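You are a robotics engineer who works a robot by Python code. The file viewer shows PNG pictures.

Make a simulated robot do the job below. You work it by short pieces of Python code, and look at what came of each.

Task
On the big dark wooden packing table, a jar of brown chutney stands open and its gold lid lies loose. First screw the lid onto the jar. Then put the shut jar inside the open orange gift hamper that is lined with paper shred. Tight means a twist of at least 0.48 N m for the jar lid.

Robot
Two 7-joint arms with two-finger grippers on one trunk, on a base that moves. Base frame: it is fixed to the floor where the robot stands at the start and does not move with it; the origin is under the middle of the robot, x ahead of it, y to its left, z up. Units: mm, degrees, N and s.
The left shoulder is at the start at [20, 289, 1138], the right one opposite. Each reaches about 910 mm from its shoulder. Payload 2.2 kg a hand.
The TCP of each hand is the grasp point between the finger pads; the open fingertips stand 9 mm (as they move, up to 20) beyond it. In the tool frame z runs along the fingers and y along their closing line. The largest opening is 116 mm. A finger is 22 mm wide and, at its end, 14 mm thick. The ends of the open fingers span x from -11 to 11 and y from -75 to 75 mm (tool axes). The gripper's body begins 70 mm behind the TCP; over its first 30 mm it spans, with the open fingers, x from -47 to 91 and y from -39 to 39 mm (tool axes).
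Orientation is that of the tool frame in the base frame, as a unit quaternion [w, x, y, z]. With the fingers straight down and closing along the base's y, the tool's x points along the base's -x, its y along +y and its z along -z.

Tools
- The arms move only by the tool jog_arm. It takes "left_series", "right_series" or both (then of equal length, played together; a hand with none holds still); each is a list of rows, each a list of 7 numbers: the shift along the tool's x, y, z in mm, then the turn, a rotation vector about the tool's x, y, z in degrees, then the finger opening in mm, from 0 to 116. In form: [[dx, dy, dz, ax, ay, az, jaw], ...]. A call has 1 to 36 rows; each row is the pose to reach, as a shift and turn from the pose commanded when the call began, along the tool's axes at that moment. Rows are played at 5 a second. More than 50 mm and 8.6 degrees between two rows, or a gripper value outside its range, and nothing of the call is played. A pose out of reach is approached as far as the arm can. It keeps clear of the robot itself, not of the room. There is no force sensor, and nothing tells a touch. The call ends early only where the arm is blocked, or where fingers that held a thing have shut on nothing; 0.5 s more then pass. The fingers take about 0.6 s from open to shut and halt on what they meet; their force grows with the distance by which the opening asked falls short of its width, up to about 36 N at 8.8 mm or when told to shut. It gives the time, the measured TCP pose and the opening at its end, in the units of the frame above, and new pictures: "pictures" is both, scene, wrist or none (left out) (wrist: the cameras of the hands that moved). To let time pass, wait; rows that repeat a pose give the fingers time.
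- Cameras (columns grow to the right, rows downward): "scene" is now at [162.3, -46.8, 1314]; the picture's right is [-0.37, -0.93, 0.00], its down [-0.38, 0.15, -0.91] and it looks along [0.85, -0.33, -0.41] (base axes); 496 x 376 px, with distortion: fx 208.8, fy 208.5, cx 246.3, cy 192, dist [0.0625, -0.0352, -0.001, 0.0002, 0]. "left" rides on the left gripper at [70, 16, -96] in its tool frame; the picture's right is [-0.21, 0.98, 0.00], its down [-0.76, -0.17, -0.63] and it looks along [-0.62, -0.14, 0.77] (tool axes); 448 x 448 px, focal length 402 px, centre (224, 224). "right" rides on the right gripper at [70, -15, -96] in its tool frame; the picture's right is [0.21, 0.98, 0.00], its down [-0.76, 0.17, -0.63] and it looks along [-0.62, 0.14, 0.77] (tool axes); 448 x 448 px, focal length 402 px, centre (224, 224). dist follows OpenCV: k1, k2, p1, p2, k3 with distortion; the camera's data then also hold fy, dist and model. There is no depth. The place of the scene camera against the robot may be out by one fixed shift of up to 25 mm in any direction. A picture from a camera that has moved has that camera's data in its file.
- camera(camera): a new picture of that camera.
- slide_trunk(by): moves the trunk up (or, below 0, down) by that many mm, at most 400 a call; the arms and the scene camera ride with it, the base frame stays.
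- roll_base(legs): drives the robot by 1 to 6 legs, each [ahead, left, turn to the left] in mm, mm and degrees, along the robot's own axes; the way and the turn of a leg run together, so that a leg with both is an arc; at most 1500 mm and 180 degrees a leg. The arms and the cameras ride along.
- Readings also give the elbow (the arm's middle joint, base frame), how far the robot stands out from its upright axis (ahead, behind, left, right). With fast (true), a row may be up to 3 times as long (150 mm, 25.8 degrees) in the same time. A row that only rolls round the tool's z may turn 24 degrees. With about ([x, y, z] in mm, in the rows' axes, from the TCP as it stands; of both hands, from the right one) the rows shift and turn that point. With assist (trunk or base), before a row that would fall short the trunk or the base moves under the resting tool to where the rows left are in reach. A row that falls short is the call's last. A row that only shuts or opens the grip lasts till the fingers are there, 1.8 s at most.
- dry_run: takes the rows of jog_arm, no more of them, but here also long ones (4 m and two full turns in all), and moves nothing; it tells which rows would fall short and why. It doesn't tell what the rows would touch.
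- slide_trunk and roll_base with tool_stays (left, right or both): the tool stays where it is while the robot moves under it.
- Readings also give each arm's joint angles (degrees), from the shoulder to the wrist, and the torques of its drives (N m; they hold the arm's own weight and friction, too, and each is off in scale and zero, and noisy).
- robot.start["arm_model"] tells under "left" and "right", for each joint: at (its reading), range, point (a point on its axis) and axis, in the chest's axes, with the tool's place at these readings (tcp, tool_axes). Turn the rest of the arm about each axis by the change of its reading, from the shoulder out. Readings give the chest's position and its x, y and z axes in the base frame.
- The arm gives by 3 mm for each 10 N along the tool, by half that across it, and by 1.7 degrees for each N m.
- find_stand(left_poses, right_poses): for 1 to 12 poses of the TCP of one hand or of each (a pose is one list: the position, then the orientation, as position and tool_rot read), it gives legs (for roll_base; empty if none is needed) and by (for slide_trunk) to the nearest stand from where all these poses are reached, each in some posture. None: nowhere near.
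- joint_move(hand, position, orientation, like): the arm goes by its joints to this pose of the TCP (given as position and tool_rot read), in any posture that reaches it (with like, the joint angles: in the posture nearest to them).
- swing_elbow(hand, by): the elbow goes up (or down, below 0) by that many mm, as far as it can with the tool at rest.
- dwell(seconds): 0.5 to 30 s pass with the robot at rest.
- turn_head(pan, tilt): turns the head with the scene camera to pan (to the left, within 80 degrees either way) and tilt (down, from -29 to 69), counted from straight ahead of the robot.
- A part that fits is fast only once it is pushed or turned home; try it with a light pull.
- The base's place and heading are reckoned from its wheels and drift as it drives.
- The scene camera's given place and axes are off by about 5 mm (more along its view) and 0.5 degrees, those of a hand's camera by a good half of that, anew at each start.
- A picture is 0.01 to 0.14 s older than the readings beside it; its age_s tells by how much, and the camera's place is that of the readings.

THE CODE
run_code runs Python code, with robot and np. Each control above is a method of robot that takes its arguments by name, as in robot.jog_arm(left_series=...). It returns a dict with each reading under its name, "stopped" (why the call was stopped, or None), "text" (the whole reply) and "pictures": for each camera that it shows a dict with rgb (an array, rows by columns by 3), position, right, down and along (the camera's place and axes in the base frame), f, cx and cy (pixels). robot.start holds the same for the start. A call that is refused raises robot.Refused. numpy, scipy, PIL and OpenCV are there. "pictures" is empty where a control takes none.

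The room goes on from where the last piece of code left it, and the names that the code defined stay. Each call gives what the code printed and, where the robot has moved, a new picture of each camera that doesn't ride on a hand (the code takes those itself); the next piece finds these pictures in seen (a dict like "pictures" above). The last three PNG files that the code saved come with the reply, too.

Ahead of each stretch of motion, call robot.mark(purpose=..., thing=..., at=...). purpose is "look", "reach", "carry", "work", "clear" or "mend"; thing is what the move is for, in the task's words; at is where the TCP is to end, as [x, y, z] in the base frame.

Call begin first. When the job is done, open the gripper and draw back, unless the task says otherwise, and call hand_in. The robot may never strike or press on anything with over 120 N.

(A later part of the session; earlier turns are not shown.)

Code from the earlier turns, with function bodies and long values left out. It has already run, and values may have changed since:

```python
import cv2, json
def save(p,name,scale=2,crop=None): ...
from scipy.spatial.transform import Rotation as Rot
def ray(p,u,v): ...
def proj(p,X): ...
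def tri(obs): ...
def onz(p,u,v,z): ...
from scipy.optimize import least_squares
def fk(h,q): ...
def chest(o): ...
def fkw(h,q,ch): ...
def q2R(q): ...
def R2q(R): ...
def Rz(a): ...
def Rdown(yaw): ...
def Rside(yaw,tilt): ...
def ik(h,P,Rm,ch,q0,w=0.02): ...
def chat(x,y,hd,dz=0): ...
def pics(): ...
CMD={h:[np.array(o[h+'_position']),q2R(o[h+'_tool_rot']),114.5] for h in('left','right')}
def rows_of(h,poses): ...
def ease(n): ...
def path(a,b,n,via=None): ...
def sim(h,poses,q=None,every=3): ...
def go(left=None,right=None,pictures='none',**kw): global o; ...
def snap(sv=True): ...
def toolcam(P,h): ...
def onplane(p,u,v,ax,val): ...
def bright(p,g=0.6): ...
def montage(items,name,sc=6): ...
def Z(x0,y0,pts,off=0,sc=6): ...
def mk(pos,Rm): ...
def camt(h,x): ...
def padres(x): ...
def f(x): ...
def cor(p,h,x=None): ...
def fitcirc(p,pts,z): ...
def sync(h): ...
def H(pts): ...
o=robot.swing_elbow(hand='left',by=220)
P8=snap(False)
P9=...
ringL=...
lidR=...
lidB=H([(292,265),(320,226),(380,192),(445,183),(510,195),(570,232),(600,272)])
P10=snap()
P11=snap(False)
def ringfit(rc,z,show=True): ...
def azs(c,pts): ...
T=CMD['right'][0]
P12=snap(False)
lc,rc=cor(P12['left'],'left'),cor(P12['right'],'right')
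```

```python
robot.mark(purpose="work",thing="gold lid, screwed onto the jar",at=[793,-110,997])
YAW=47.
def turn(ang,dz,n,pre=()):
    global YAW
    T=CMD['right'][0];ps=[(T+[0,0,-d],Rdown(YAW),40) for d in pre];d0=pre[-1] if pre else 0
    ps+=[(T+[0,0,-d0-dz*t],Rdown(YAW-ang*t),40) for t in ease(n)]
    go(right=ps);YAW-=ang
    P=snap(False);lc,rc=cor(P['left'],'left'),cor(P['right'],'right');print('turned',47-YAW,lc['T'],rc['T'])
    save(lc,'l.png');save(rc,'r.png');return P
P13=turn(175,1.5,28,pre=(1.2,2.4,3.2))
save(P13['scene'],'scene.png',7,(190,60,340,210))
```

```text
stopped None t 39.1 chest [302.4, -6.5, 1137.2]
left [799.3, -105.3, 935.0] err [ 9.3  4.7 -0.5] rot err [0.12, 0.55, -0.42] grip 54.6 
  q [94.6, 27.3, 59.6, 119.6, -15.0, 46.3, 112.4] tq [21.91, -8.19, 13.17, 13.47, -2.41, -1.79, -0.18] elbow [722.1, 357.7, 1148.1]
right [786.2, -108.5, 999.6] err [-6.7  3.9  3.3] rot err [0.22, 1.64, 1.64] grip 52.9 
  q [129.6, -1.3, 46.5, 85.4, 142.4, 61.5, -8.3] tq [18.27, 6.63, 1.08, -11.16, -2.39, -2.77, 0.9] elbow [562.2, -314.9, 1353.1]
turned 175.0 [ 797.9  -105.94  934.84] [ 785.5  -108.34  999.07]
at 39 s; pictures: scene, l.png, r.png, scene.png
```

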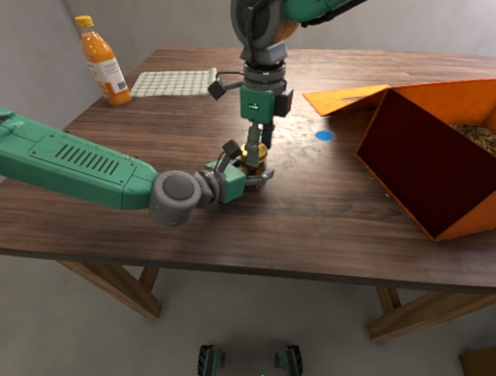

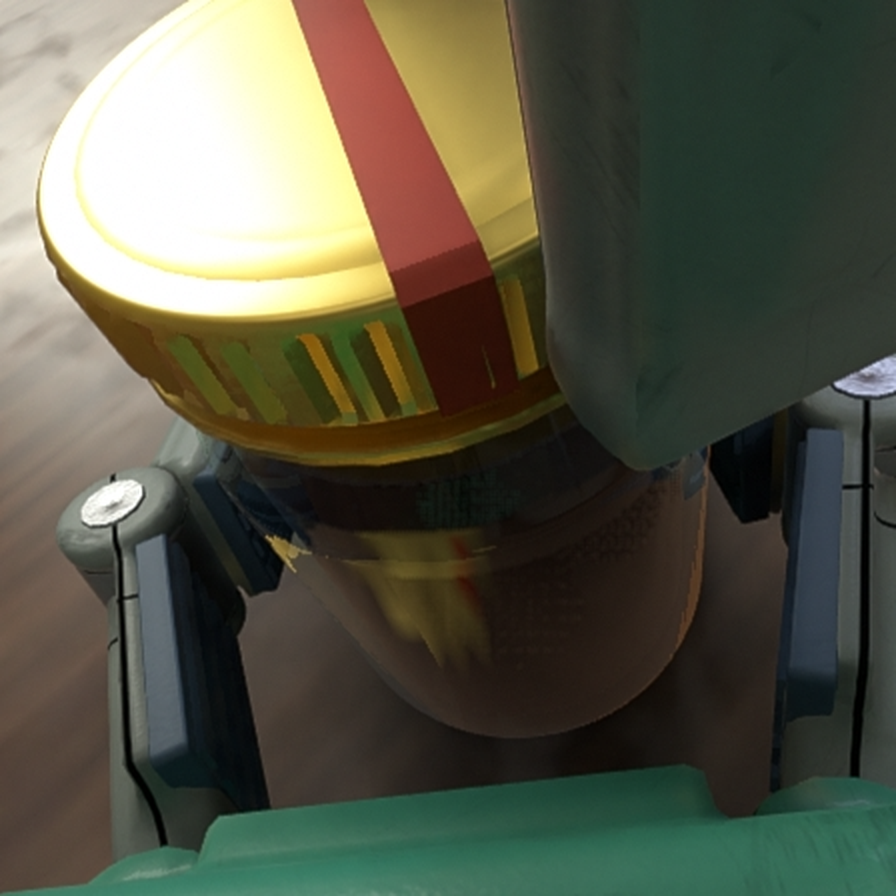

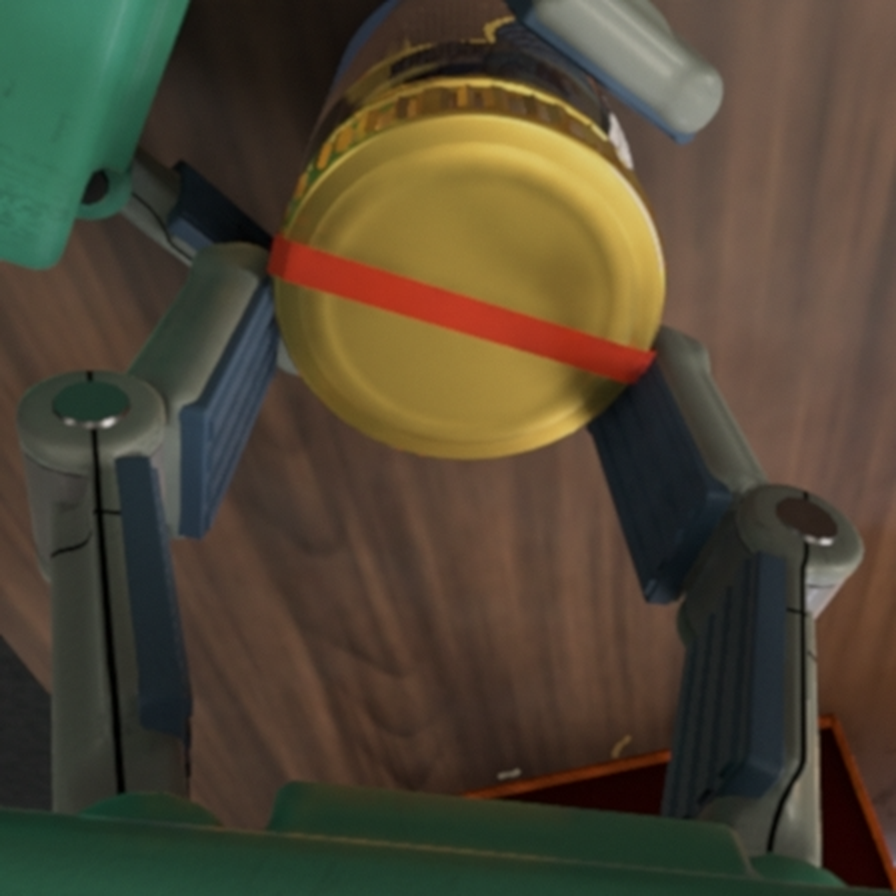

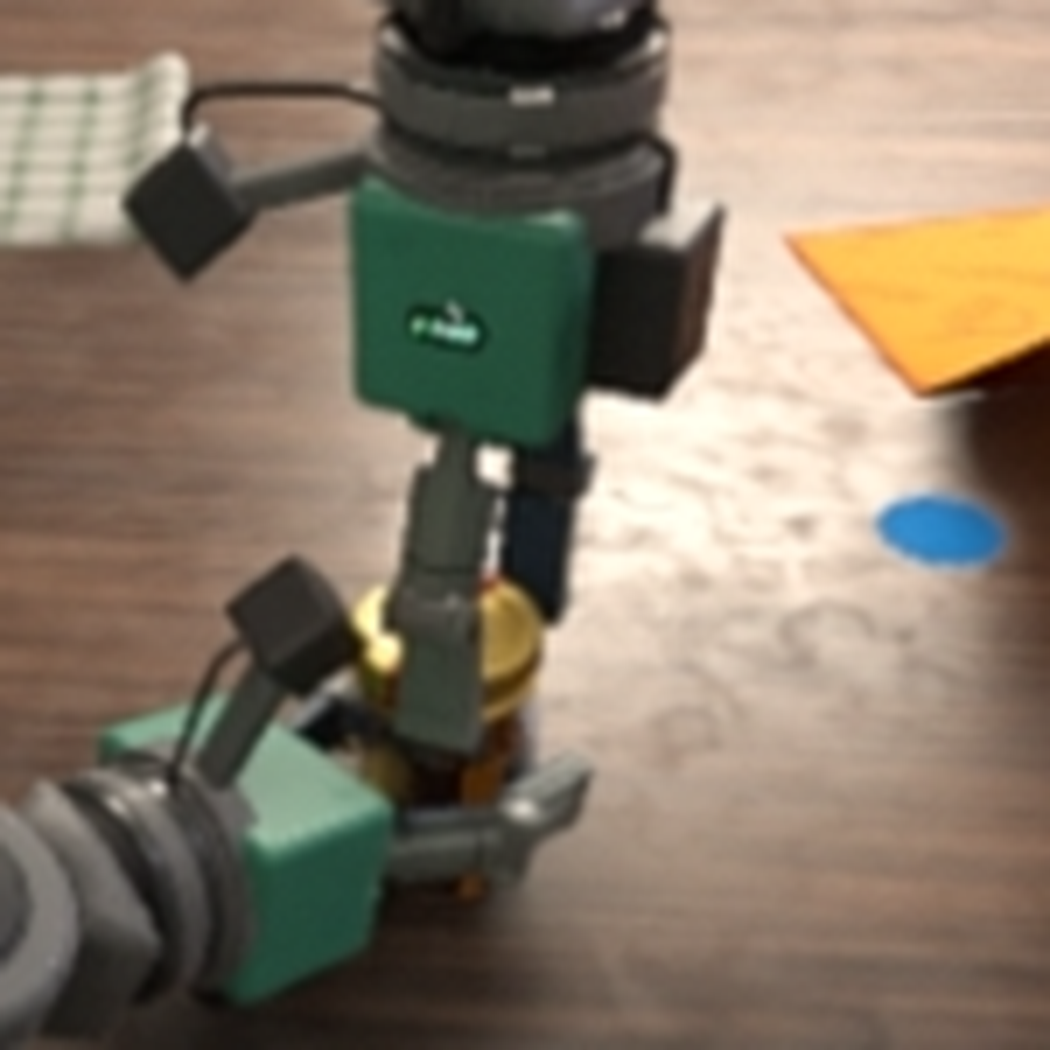

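```python
lc,rc=cor(P13['left'],'left'),cor(P13['right'],'right')
def circ3(obs,R,x0,freeR=False):
    def f(x):
        n=np.array([x[3],x[4],1.]);n/=np.linalg.norm(n);res=[]
        for c,pts in obs:
            for q in pts:
                o_,d=ray(c,*q);X=o_+d*((x[:3]-o_)@n)/(d@n);res.append(np.linalg.norm(X-x[:3])-R)
        return res
    r_=least_squares(f,np.r_[x0,0,0]);return r_.x[:3],np.degrees(r_.x[3:]),np.abs(r_.fun).max().round(2)
lidR13=H([(275,300),(292,205),(340,150),(400,121),(465,112),(540,125),(600,158),(650,220),(665,285),(640,385),(590,428),(530,452),(460,459),(380,441),(305,380)])
lidL13=H([(37,205),(50,140),(100,65),(180,3),(65,268),(140,310),(250,321),(350,313),(530,250)])
print('ref',circ3([(cor(P12['right'],'right'),lidR)],28.3,[790,-110,990]))
print('R',circ3([(rc,lidR13)],28.3,[790,-105,990]))
print('L',circ3([(lc,lidL13)],28.3,[790,-105,990]))
ring13=H([(150,385),(190,425),(250,453),(340,467),(420,458),(500,435),(560,408)])
print('ringL ref',circ3([(cor(P9['left'],'left'),ringL)],28.8,[790,-105,976]))
print('ringL',circ3([(lc,ring13)],28.8,[790,-105,976]))
save(bright(lc),'a.png',4,(0,100,300,300));save(bright(cor(P12['left'],'left')),'b.png',4,(0,30,300,230));save(bright(rc,.8),'c.png',5,(120,0,380,180))
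```

```text
ref (array([ 793.34, -109.62,  992.01]), array([ 1.32, -1.16]), np.float64(0.24))
R (array([793.27, -96.49, 993.34]), array([-3.27,  0.5 ]), np.float64(0.53))
L (array([792.81, -97.58, 991.09]), array([ 0.42, -0.58]), np.float64(0.2))
ringL ref (array([ 791.96, -109.78,  975.1 ]), array([0.02, 0.51]), np.float64(0.19))
ringL (array([784.82, -93.84, 989.82]), array([ 4.63, 12.26]), np.float64(0.05))
at 39 s; pictures: a.png, b.png, c.png
```

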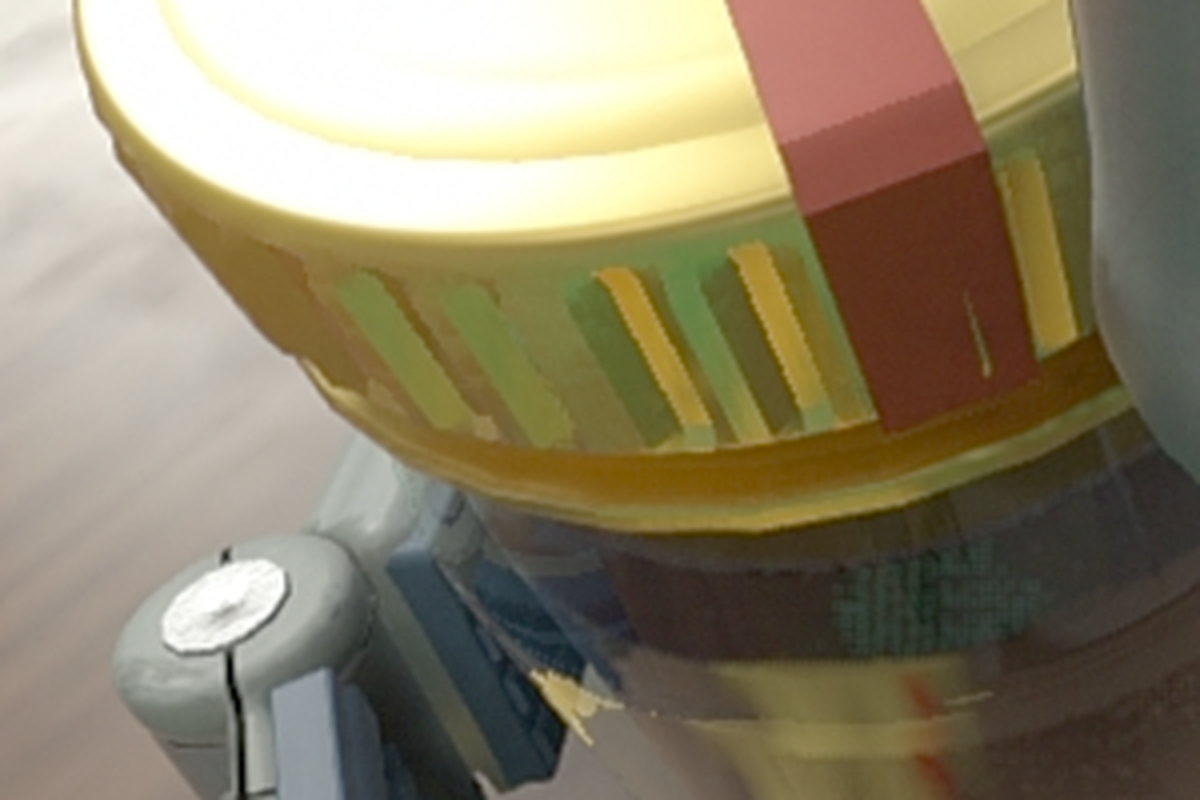

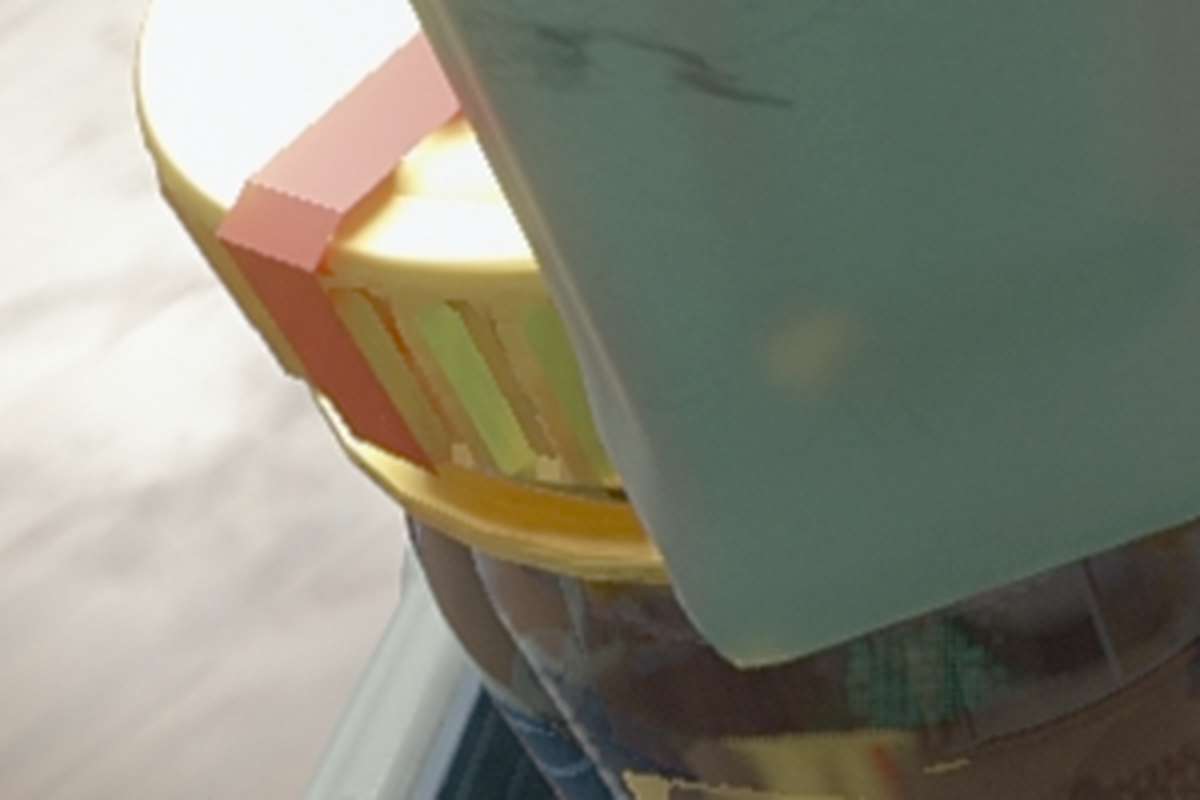

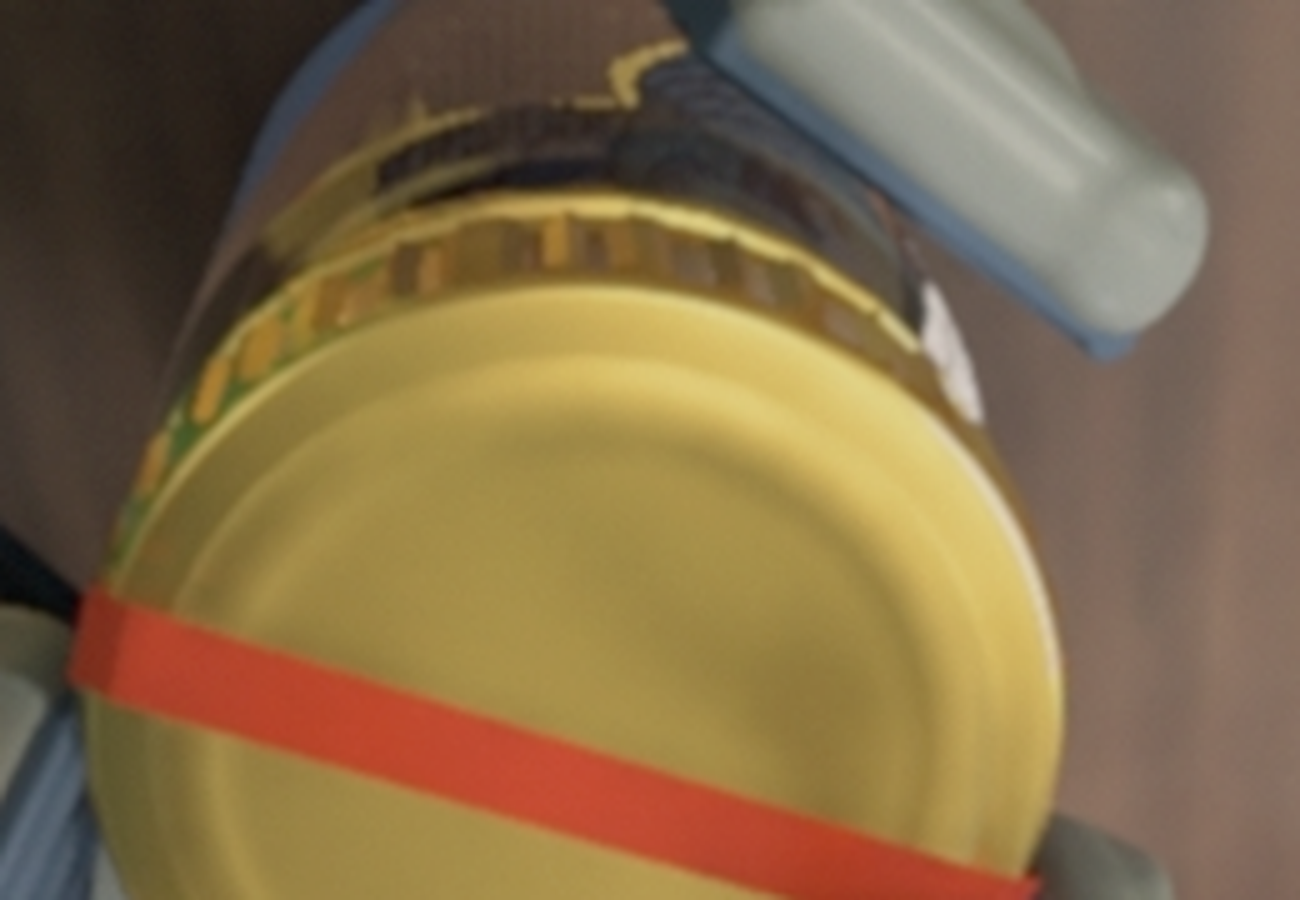

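```python
def zfit(c,pts,cen,R,z0):
    r_=least_squares(lambda z:[np.linalg.norm(onz(c,*q,z[0])[:2]-cen)-R for q in pts],[z0]);return r_.x[0].round(2),np.abs(r_.fun).max().round(2)
def oncyl(c,q,cen,R):
    o_,d=ray(c,*q);a=d[:2]@d[:2];b=2*d[:2]@(o_[:2]-cen);cc=(o_[:2]-cen)@(o_[:2]-cen)-R*R
    t=(-b-np.sqrt(max(b*b-4*a*cc,0)))/2/a;X=o_+t*d;return round(np.degrees(np.arctan2(*(X[:2]-cen)[::-1])),1),round(X[2],1)
cen=np.array([792.81,-97.58])
print('now ring',zfit(lc,ring13,cen,28.8,976),'lid bottom',zfit(lc,Z(0,100,[(290,353),(470,438),(570,450),(700,450),(870,420),(1060,347)],sc=4),cen,28.5,980),'base',zfit(lc,H([(400,698),(460,728),(520,738),(590,724),(650,682)]),cen,30,903))
l12,r12=cor(P12['left'],'left'),cor(P12['right'],'right');c12=np.array([792.0,-109.3])
print('P12 ring',zfit(l12,ringL,c12,28.8,976),'lid bottom',zfit(l12,Z(0,30,[(292,373),(460,470),(550,485),(610,487)],sc=4),c12,28.5,980),'base',zfit(l12,H([(410,622),(460,645),(510,651),(570,638),(640,595)]),c12,30,903))
print('stripe P12',oncyl(l12,(67,93),c12,28.8),'now',oncyl(lc,(224,146),cen,28.8))
print('label P12',[oncyl(r12,q,np.array([793.3,-109.6]),29.8) for q in Z(120,40,[(403,100),(402,200),(410,290)])])
print('label now',[oncyl(rc,q,np.array([793.0,-97.3]),29.8) for q in Z(120,0,[(925,283),(922,330)],sc=5)])
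# external wrench estimates from joint torques
def jac(h,q):
    ch=chest(o);a0,b0,_=fkw(h,q,ch);Jm=[]
    for i in range(7):
        d=np.array(q,float);d[i]+=0.01;a,b,_=fkw(h,d,ch);Jm.append(np.r_[(a-a0)/1000,Rot.from_matrix(b@b0.T).as_rotvec()]/np.radians(.01))
    return np.array(Jm)
dt=np.array(o['left_joint torques'])-np.array(P12['o']['left_joint torques'])
w=np.array([1,1,1,1,3,3,8.])
print('left wrench applied',np.linalg.lstsq(jac('left',o['left_joint angles'])*w[:,None],dt*w,rcond=None)[0])
```

```text
now ring (np.float64(975.43), np.float64(0.21)) lid bottom (np.float64(980.4), np.float64(0.49)) base (np.float64(899.32), np.float64(0.45))
P12 ring (np.float64(976.89), np.float64(0.44)) lid bottom (np.float64(981.36), np.float64(0.49)) base (np.float64(904.35), np.float64(0.54))
stripe P12 (np.float64(84.6), np.float64(992.2)) now (np.float64(136.8), np.float64(991.4))
label P12 [(np.float64(-95.5), np.float64(942.7)), (np.float64(-98.0), np.float64(962.1)), (np.float64(-100.8), np.float64(976.8))]
label now [(np.float64(18.9), np.float64(965.0)), (np.float64(25.9), np.float64(981.3))]
left wrench applied [-29.51   3.92   3.97   0.24  -0.56   1.36]
at 39 s; pictures: none, as the robot has not moved
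```

```python
l8=cor(P8['left'],'left')
a=np.asarray(l8['rgb']).astype(float);q=dict(l8);q['rgb']=np.clip(a+1.5*(a-cv2.GaussianBlur(a,(0,0),8)),0,255);save(q,'a.png',4,(40,0,360,200))
save(bright(cor(P13['left'],'left'),.7),'b.png',3,(0,0,400,400))
montage([(cor(P['left'],'left'),(0,0,160,190)) for P in(P10,P11,P12)],'c.png',3)
```

```text
at 39 s; pictures: a.png, b.png, c.png
```

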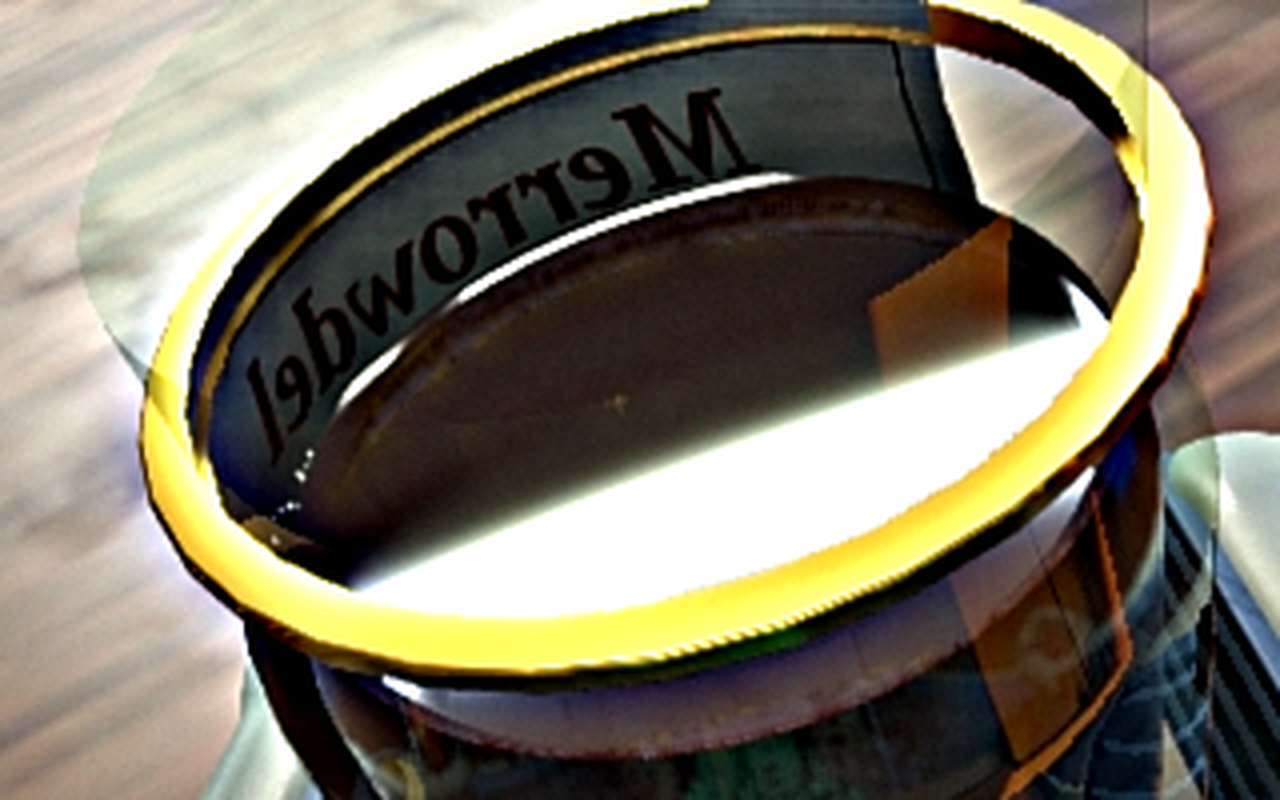

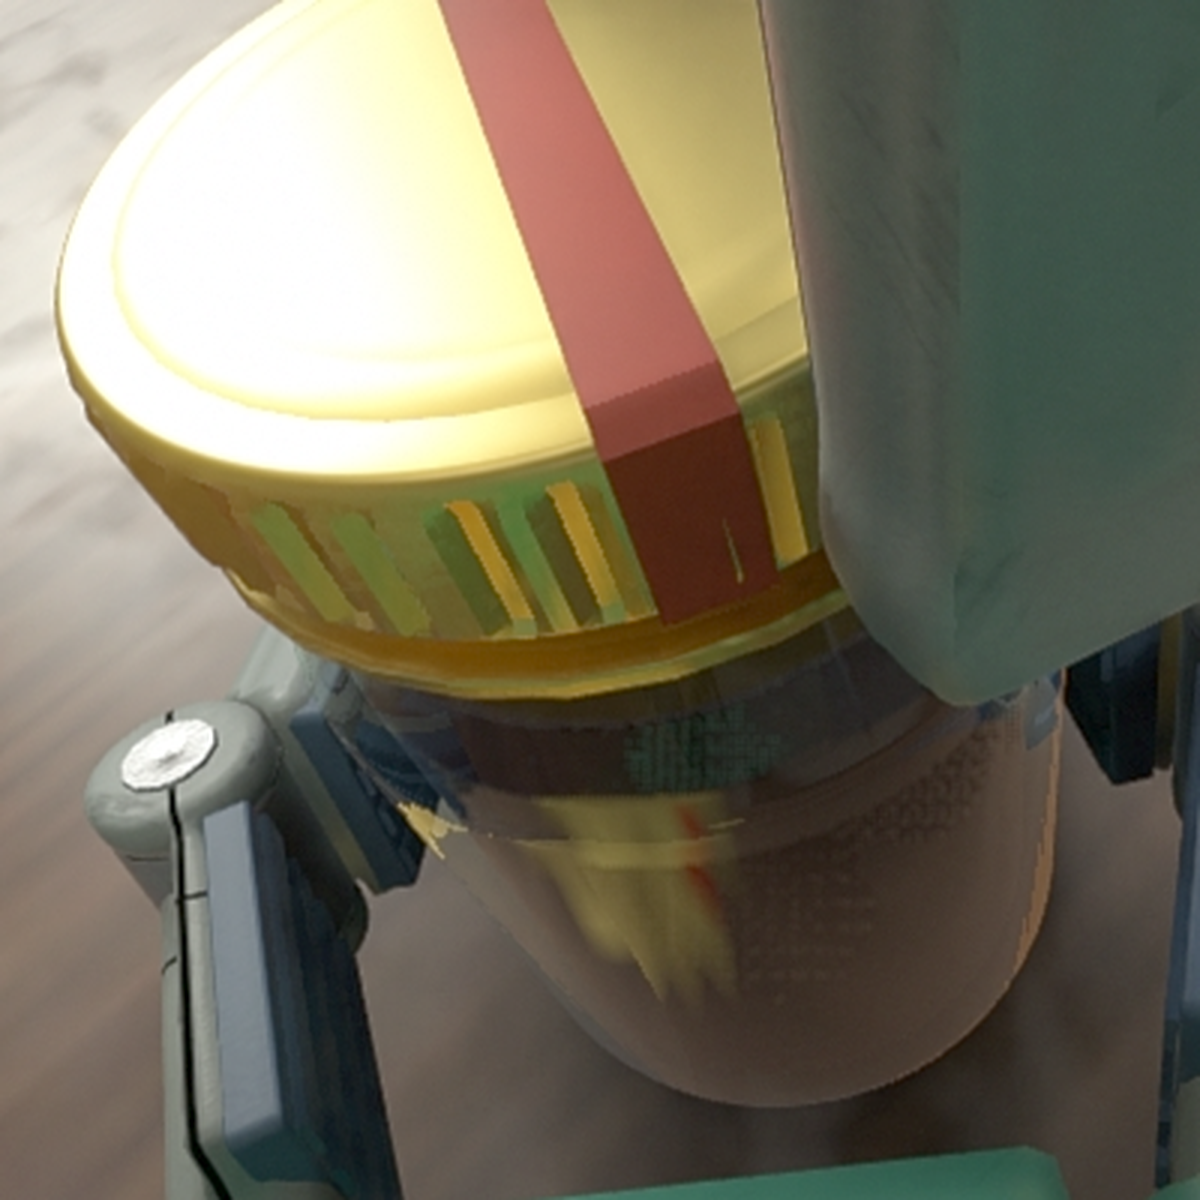

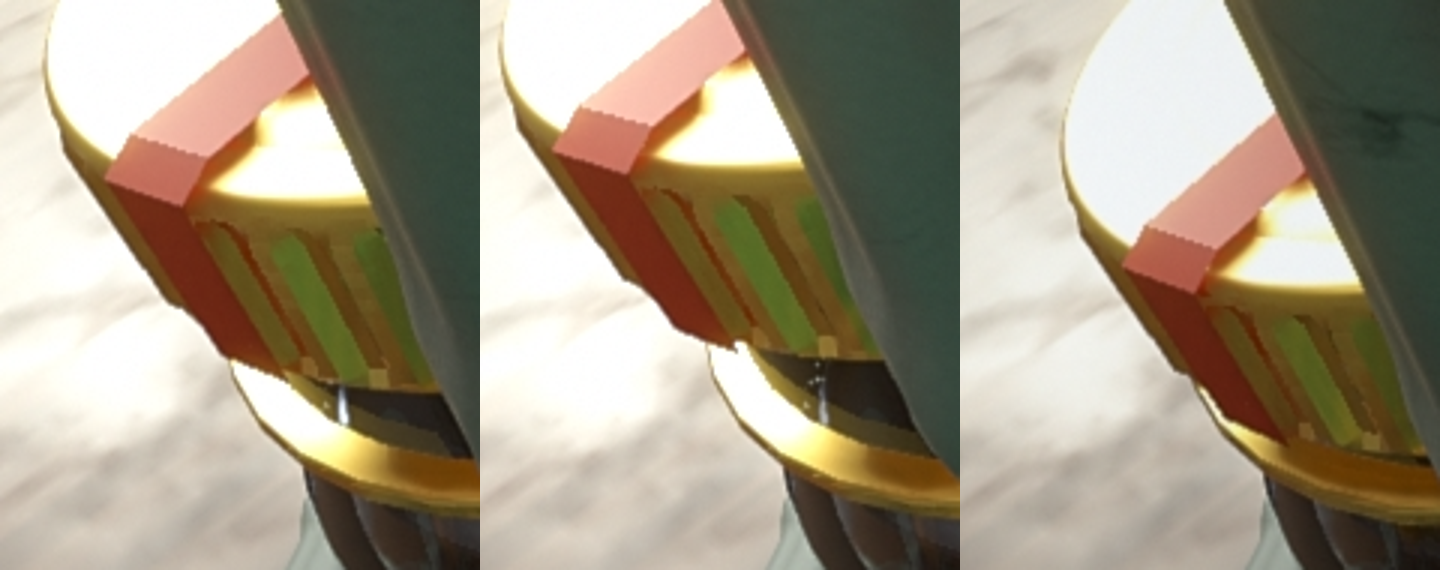

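```python
C8,n8,_=circ3([(l8,ringL)],28.8,[1052,-168,976]);print(C8,n8)
neck=Z(40,0,[(78,245),(95,170),(140,100),(200,35),(242,0),(88,300),(110,340)],sc=4)
for dz in(10,11,12,13):print(dz,np.array([np.linalg.norm(onz(l8,*q,C8[2]+dz)[:2]-C8[:2]) for q in neck]))
o_,d=ray(l8,*Z(40,0,[(1148,40)],sc=4)[0]);d2=d[:2]/np.linalg.norm(d[:2]);v=C8[:2]-o_[:2];Rn=abs(d2[0]*v[1]-d2[1]*v[0]);print('neck R',Rn)
inner_near=Z(40,0,[(350,590),(450,613),(600,612),(750,580),(900,515),(1020,430)],sc=4)
inner_far=Z(40,0,[(200,350),(280,212),(400,112),(550,40),(700,5)],sc=4)
for dz in(1,2,3,4):print(dz,np.array([np.linalg.norm(onz(l8,*q,C8[2]+dz)[:2]-C8[:2]) for q in inner_near+inner_far]))
outer_near=Z(40,0,[(250,622),(340,665),(500,690),(700,668),(900,590),(1060,490)],sc=4)
print('ring lower silhouette',zfit(l8,outer_near,C8[:2],28.8,975)[0]-C8[2])
for nm,P,pts in(('P10',P10,[(105,177),(187,207),(290,378)]),('P11',P11,[(553-480,150),(630-480,175),(738-480,350)]),('P12',P12,[(1123-960,267),(1200-960,293),(1288-960,443)])):
    c=cor(P['left'],'left');Cr=circ3([(c,ringL)],28.8,[790,-110,976])[0]
    off={'P10':[-2,.2],'P11':[.45,.75],'P12':[0,0]}[nm]
    print(nm,[round(oncyl(c,(u/3,v/3),Cr[:2]+off,28.9)[1]-Cr[2],2) for u,v in pts])
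zr=zfit(lc,ring13,cen,28.8,976)[0]
print('now',[round(oncyl(lc,(u/3,v/3),cen,28.9)[1]-zr,2) for u,v in[(604,463),(741,413),(665,627)]])
```

```text
[1052.38 -168.51  975.51] [-0.19  0.35]
10 [26.89 27.63 28.03 28.56 28.77 26.28 25.87]
11 [26.14 26.38 26.34 26.49 26.53 25.95 25.85]
12 [25.56 25.26 24.77 24.52 24.35 25.76 25.97]
13 [25.14 24.32 23.35 22.65 22.26 25.73 26.22]
neck R 25.831836589446677
1 [25.44 25.55 25.65 25.74 25.72 25.68 25.38 25.64 25.97 25.91 25.3 ]
2 [26.1  26.41 26.67 26.8  26.73 26.51 24.61 24.13 24.02 23.78 23.26]
3 [26.8  27.3  27.7  27.87 27.74 27.37 23.95 22.7  22.1  21.65 21.23]
4 [27.55 28.21 28.74 28.94 28.76 28.25 23.41 21.35 20.21 19.52 19.22]
ring lower silhouette -0.09887736426082938
P10 [np.float64(19.01), np.float64(20.61), np.float64(9.81)]
P11 [np.float64(22.74), np.float64(22.64), np.float64(12.14)]
P12 [np.float64(14.77), np.float64(15.37), np.float64(4.37)]
now [np.float64(15.87), np.float64(15.97), np.float64(4.47)]
at 39 s; pictures: none, as the robot has not moved
```

```python
robot.mark(purpose="mend",thing="grips on the jar and its gold lid",at=[793,-97,999])
YAW+=1.8
pl=path(CMD['left'],(CMD['left'][0]+[7.7,1.1,0],CMD['left'][1],40),5)
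pr=path(CMD['right'],(CMD['right'][0]+[-6.8,1.3,2],Rdown(YAW),40),5)
go(pl,pr);P14=snap(False);lc,rc=cor(P14['left'],'left'),cor(P14['right'],'right');print(lc['T'],rc['T'])
save(bright(lc,.8),'l.png');save(rc,'r.png')
```

```text
stopped None t 40.4 chest [303.7, -7.5, 1136.9]
left [799.0, -105.5, 934.9] err [ 1.3  3.4 -0.6] rot err [0.01, -0.25, -0.17] grip 54.0 
  q [94.2, 27.2, 59.6, 119.8, -15.8, 47.4, 112.2] tq [24.71, -0.01, 14.14, 2.07, -1.63, 0.63, 0.1] elbow [725.1, 353.8, 1149.5]
right [783.8, -108.2, 997.8] err [-2.3  2.9 -0.5] rot err [0.4, 0.98, 0.2] grip 52.9 
  q [130.1, -1.1, 46.5, 86.6, 141.7, 60.4, -7.8] tq [19.56, 4.48, 5.68, -6.02, -0.27, -0.61, 0.19] elbow [559.8, -318.5, 1354.9]
[ 797.26 -105.58  935.52] [ 785.08 -108.79  998.83]
at 40 s; pictures: scene, l.png, r.png
```

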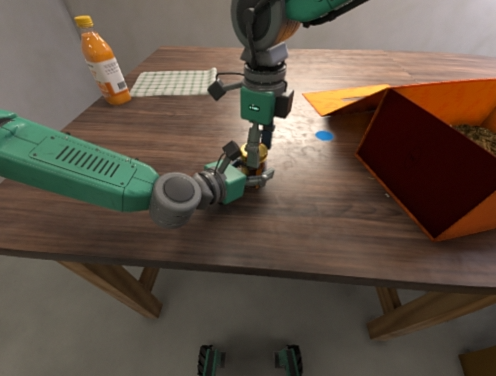

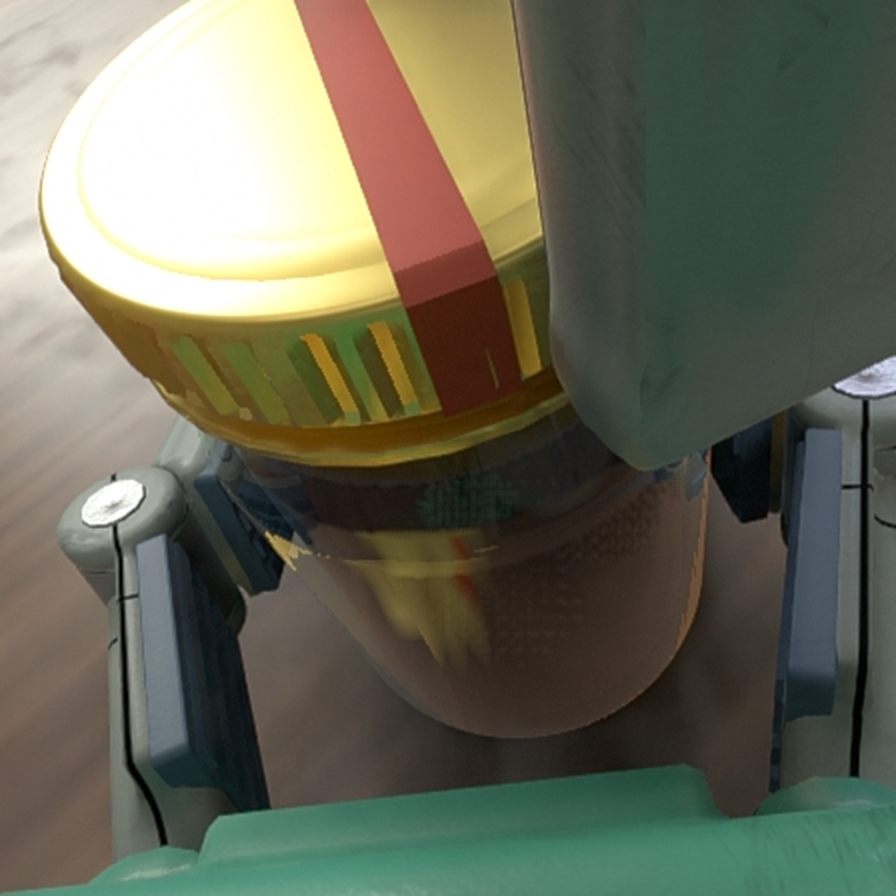

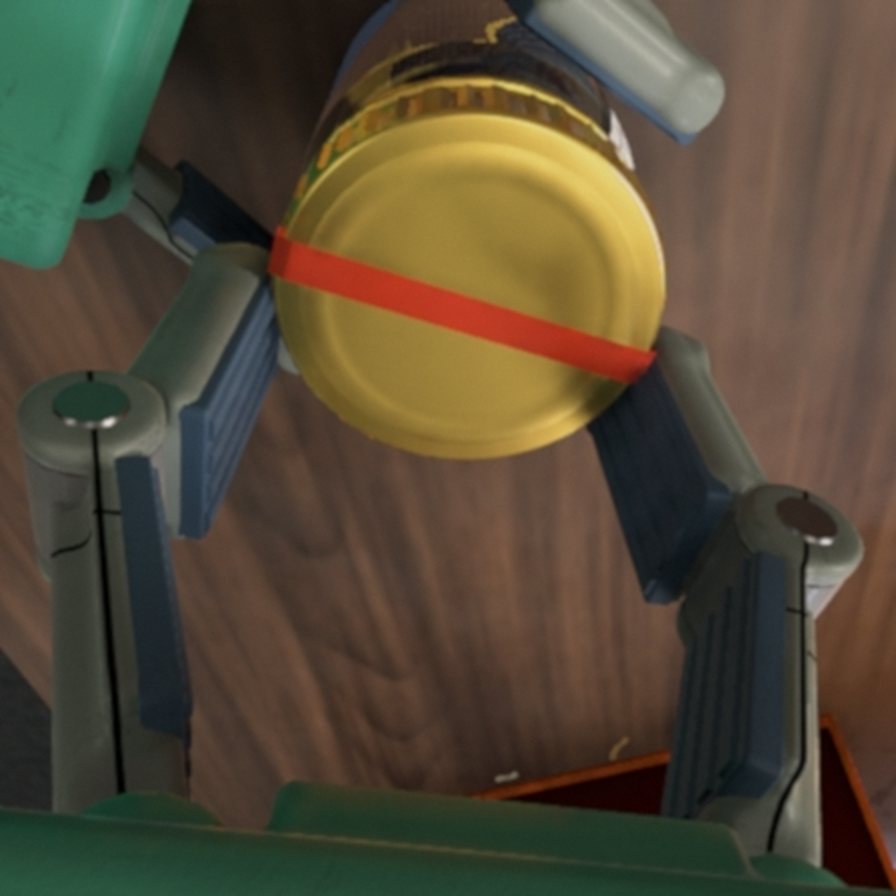

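```python
T,Rl,_=CMD['left']
go([(T,Rl,70)])
pl=path(CMD['left'],(T+[-7.7,11.1,0],Rl,70),4);T=pl[-1][0]
go(pl+[(T,Rl,58),(T,Rl,40)])
T,Rr,_=CMD['right']
go(right=[(T,Rr,70)])
go(right=path(CMD['right'],(T+[8,11,-0.3],Rr,70),5))
P15=snap(False);lc,rc=cor(P15['left'],'left'),cor(P15['right'],'right');print(lc['T'],rc['T'])
save(bright(lc,.8),'l.png');save(rc,'r.png');save(P15['scene'],'scene.png',10,(210,110,310,210))
```

```text
stopped None t 41.4 chest [303.5, -7.6, 1136.9]
left [799.4, -107.2, 937.1] err [1.7 1.7 1.6] rot err [0.06, -0.01, -0.04] grip 68.0 
  q [94.3, 27.1, 59.6, 119.8, -15.3, 47.4, 112.2] tq [23.31, -0.68, 11.88, 0.51, -0.95, 0.47, 0.08] elbow [725.2, 353.9, 1145.6]
right [784.1, -108.1, 997.7] err [-2.   3.  -0.6] rot err [0.15, 0.72, -0.16] grip 52.9 
  q [130.2, -1.3, 46.4, 86.7, 141.6, 60.2, -7.3] tq [19.36, 4.64, 5.95, -6.25, -0.09, -0.12, -0.02] elbow [557.3, -317.6, 1357.6]
stopped None t 43.6 chest [303.6, -7.5, 1136.9]
left [789.9, -95.2, 935.6] err [-0.1  2.6  0.1] rot err [0.16, 0.04, -0.15] grip 54.6 
  q [94.4, 28.8, 59.1, 122.2, -15.8, 48.2, 111.7] tq [22.62, -1.34, 12.13, 2.71, -1.4, 0.35, 0.06] elbow [723.4, 364.6, 1151.5]
right [784.1, -108.0, 997.7] err [-2.   3.1 -0.6] rot err [0.15, 0.72, -0.16] grip 52.9 
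  q [130.2, -1.3, 46.4, 86.7, 141.6, 60.2, -7.3] tq [19.92, 3.91, 5.59, -6.59, -0.19, -0.29, 0.04] elbow [557.3, -317.6, 1357.6]
stopped None t 44.4 chest [303.5, -7.4, 1136.9]
left [790.7, -94.4, 935.6] err [0.7 3.4 0.1] rot err [0.28, 0.08, -0.12] grip 54.6 
  q [94.5, 28.8, 59.0, 122.3, -15.7, 48.3, 111.6] tq [23.91, -1.05, 12.85, 1.79, -1.3, 0.54, 0.11] elbow [723.4, 364.6, 1151.5]
right [785.8, -107.9, 998.6] err [-0.3  3.2  0.3] rot err [0.05, 0.41, -0.16] grip 68.2 
  q [130.5, -1.4, 46.3, 86.8, 141.4, 60.0, -7.2] tq [19.02, 3.97, 5.48, -5.3, -0.02, -0.06, -0.01] elbow [559.0, -314.6, 1357.3]
stopped None t 45.7 chest [303.6, -7.3, 1136.9]
left [790.7, -94.3, 935.6] err [0.7 3.5 0.1] rot err [0.21, 0.09, 0.04] grip 54.6 
  q [94.5, 28.8, 59.1, 122.3, -15.7, 48.3, 111.6] tq [23.62, -0.47, 13.08, 0.93, -1.62, 0.84, 0.05] elbow [723.4, 364.6, 1151.5]
right [794.7, -98.0, 999.9] err [0.6 2.1 1.9] rot err [0.05, 0.41, -0.16] grip 68.2 
  q [129.3, -2.9, 46.9, 83.8, 141.7, 61.3, -7.4] tq [18.69, 3.75, 5.54, -5.35, 0.04, 0.0, -0.02] elbow [562.8, -308.7, 1353.5]
[790.62 -94.2  935.1 ] [793.45 -96.79 999.52]
at 46 s; pictures: scene, l.png, r.png, scene.png
```

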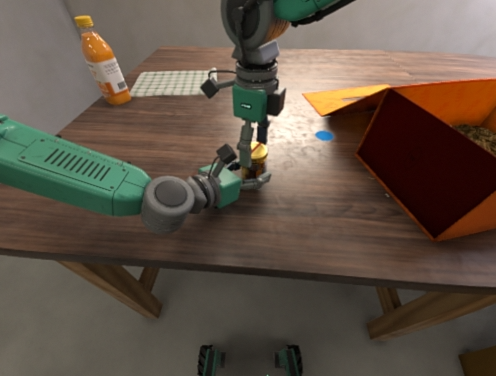

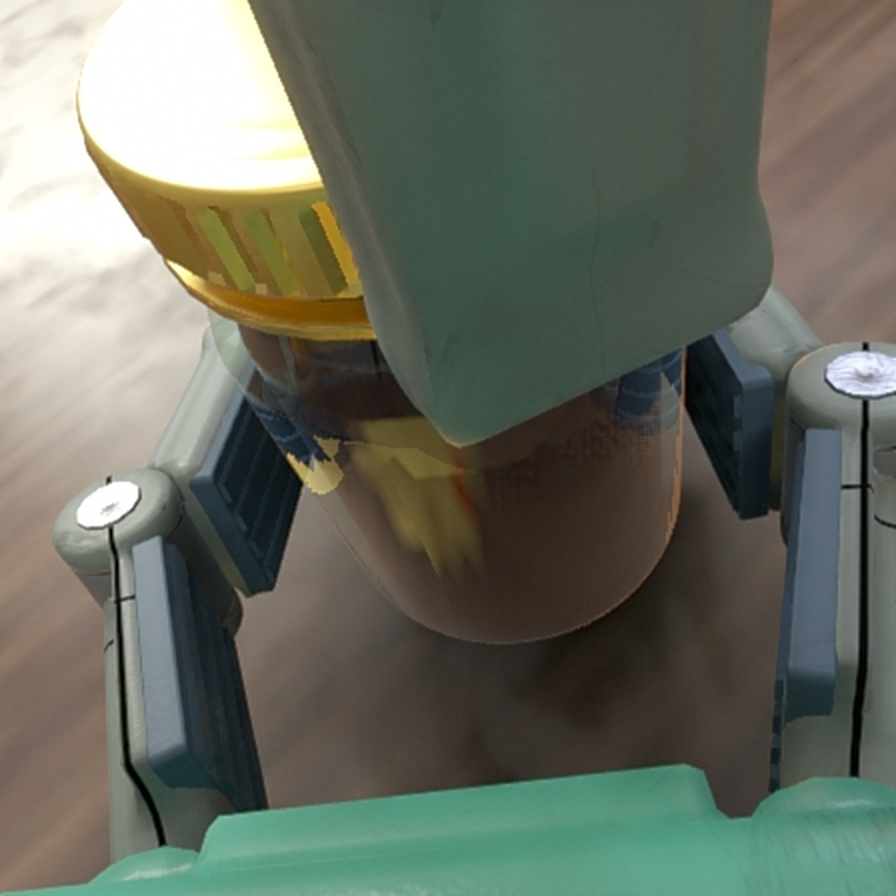

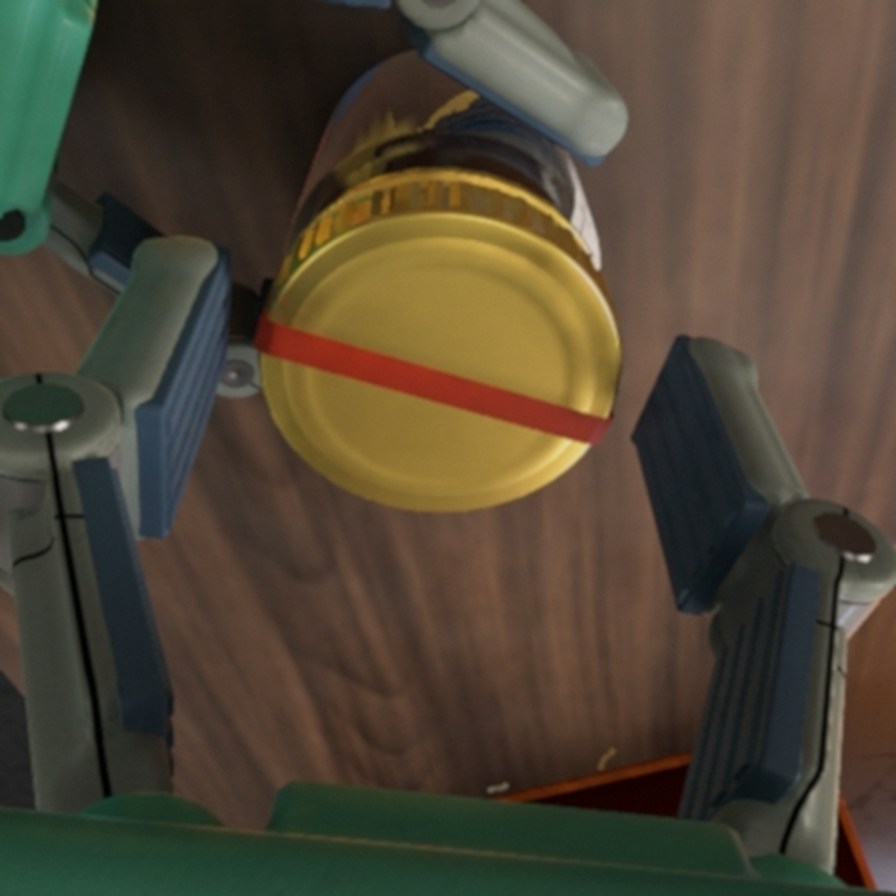

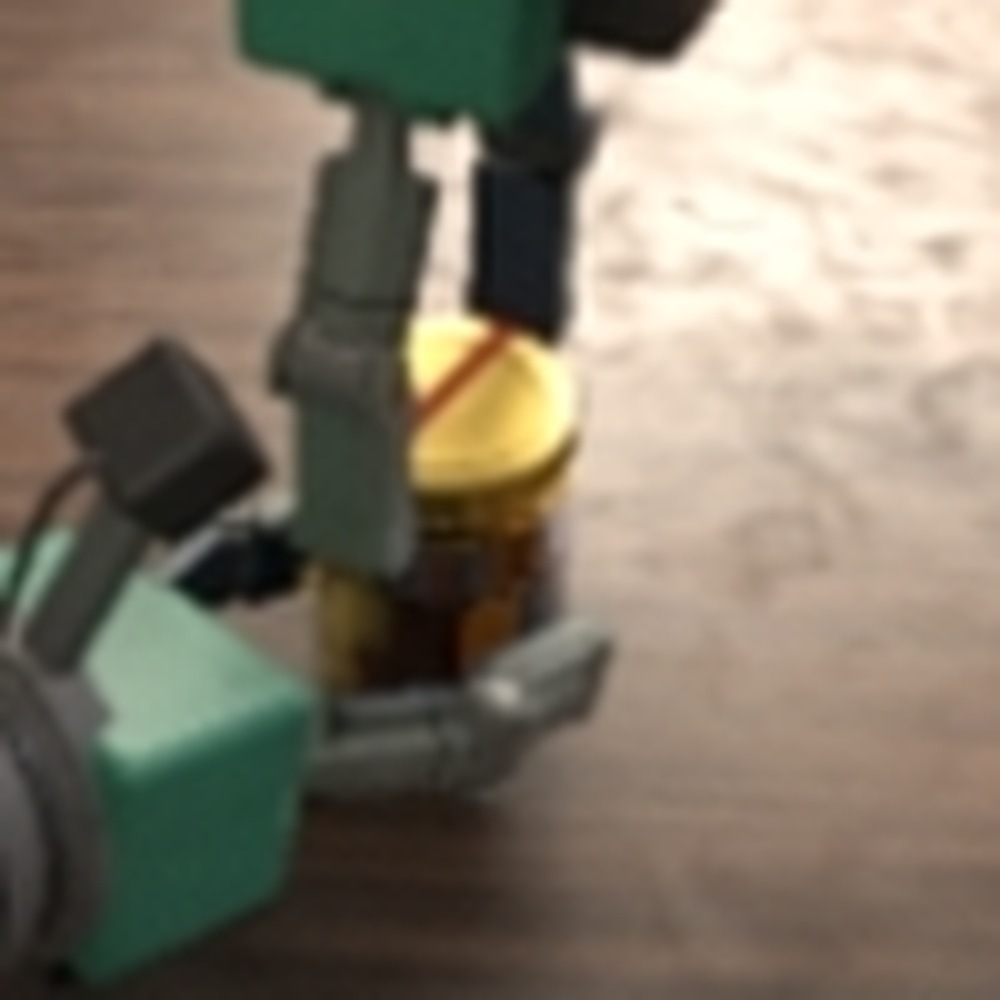

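```python
robot.mark(purpose="work",thing="gold lid, tightened on the jar",at=[793,-97,999])
T,Rr,_=CMD['right'];T=T+Rr@[0,-0.7,0.8]
go(right=[(T,Rr,60),(T,Rr,40)])
P16=snap(False)
P17=turn(3,0,4)
```

```text
stopped None t 46.6 chest [303.7, -7.4, 1136.9]
left [790.8, -94.5, 935.6] err [0.8 3.3 0.1] rot err [0.24, -0.0, -0.09] grip 54.6 
  q [94.4, 28.8, 59.1, 122.3, -15.8, 48.4, 111.6] tq [24.47, 0.14, 12.94, 1.77, -1.57, 0.67, 0.03] elbow [722.5, 365.0, 1146.0]
right [793.7, -96.1, 996.9] err [ 0.16  3.59 -0.3 ] rot err [-0.0, 0.51, -0.16] grip 53.9 
  q [129.2, -3.0, 46.8, 83.9, 141.7, 61.2, -7.3] tq [19.59, 4.82, 5.48, -5.57, -0.09, -0.11, -0.01] elbow [565.9, -305.9, 1348.2]
stopped None t 47.8 chest [303.7, -7.3, 1136.9]
left [790.2, -94.5, 935.7] err [0.2 3.3 0.2] rot err [-0.03, 0.01, -0.8] grip 54.6 
  q [94.4, 29.1, 59.1, 122.2, -16.4, 47.2, 111.8] tq [24.64, 0.62, 12.72, 0.61, -1.15, 1.33, 0.15] elbow [720.1, 367.7, 1149.6]
right [793.4, -95.8, 996.9] err [-0.14  3.89 -0.3 ] rot err [-0.09, 0.46, 0.79] grip 53.9 
  q [129.4, -3.2, 46.6, 83.9, 142.1, 61.1, -5.3] tq [19.85, 4.66, 5.37, -5.81, 0.16, -0.16, 0.51] elbow [563.6, -301.9, 1352.8]
turned 176.2 [788.37 -95.25 934.25] [792.96 -97.13 997.74]
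at 48 s; pictures: scene, l.png, r.png
```

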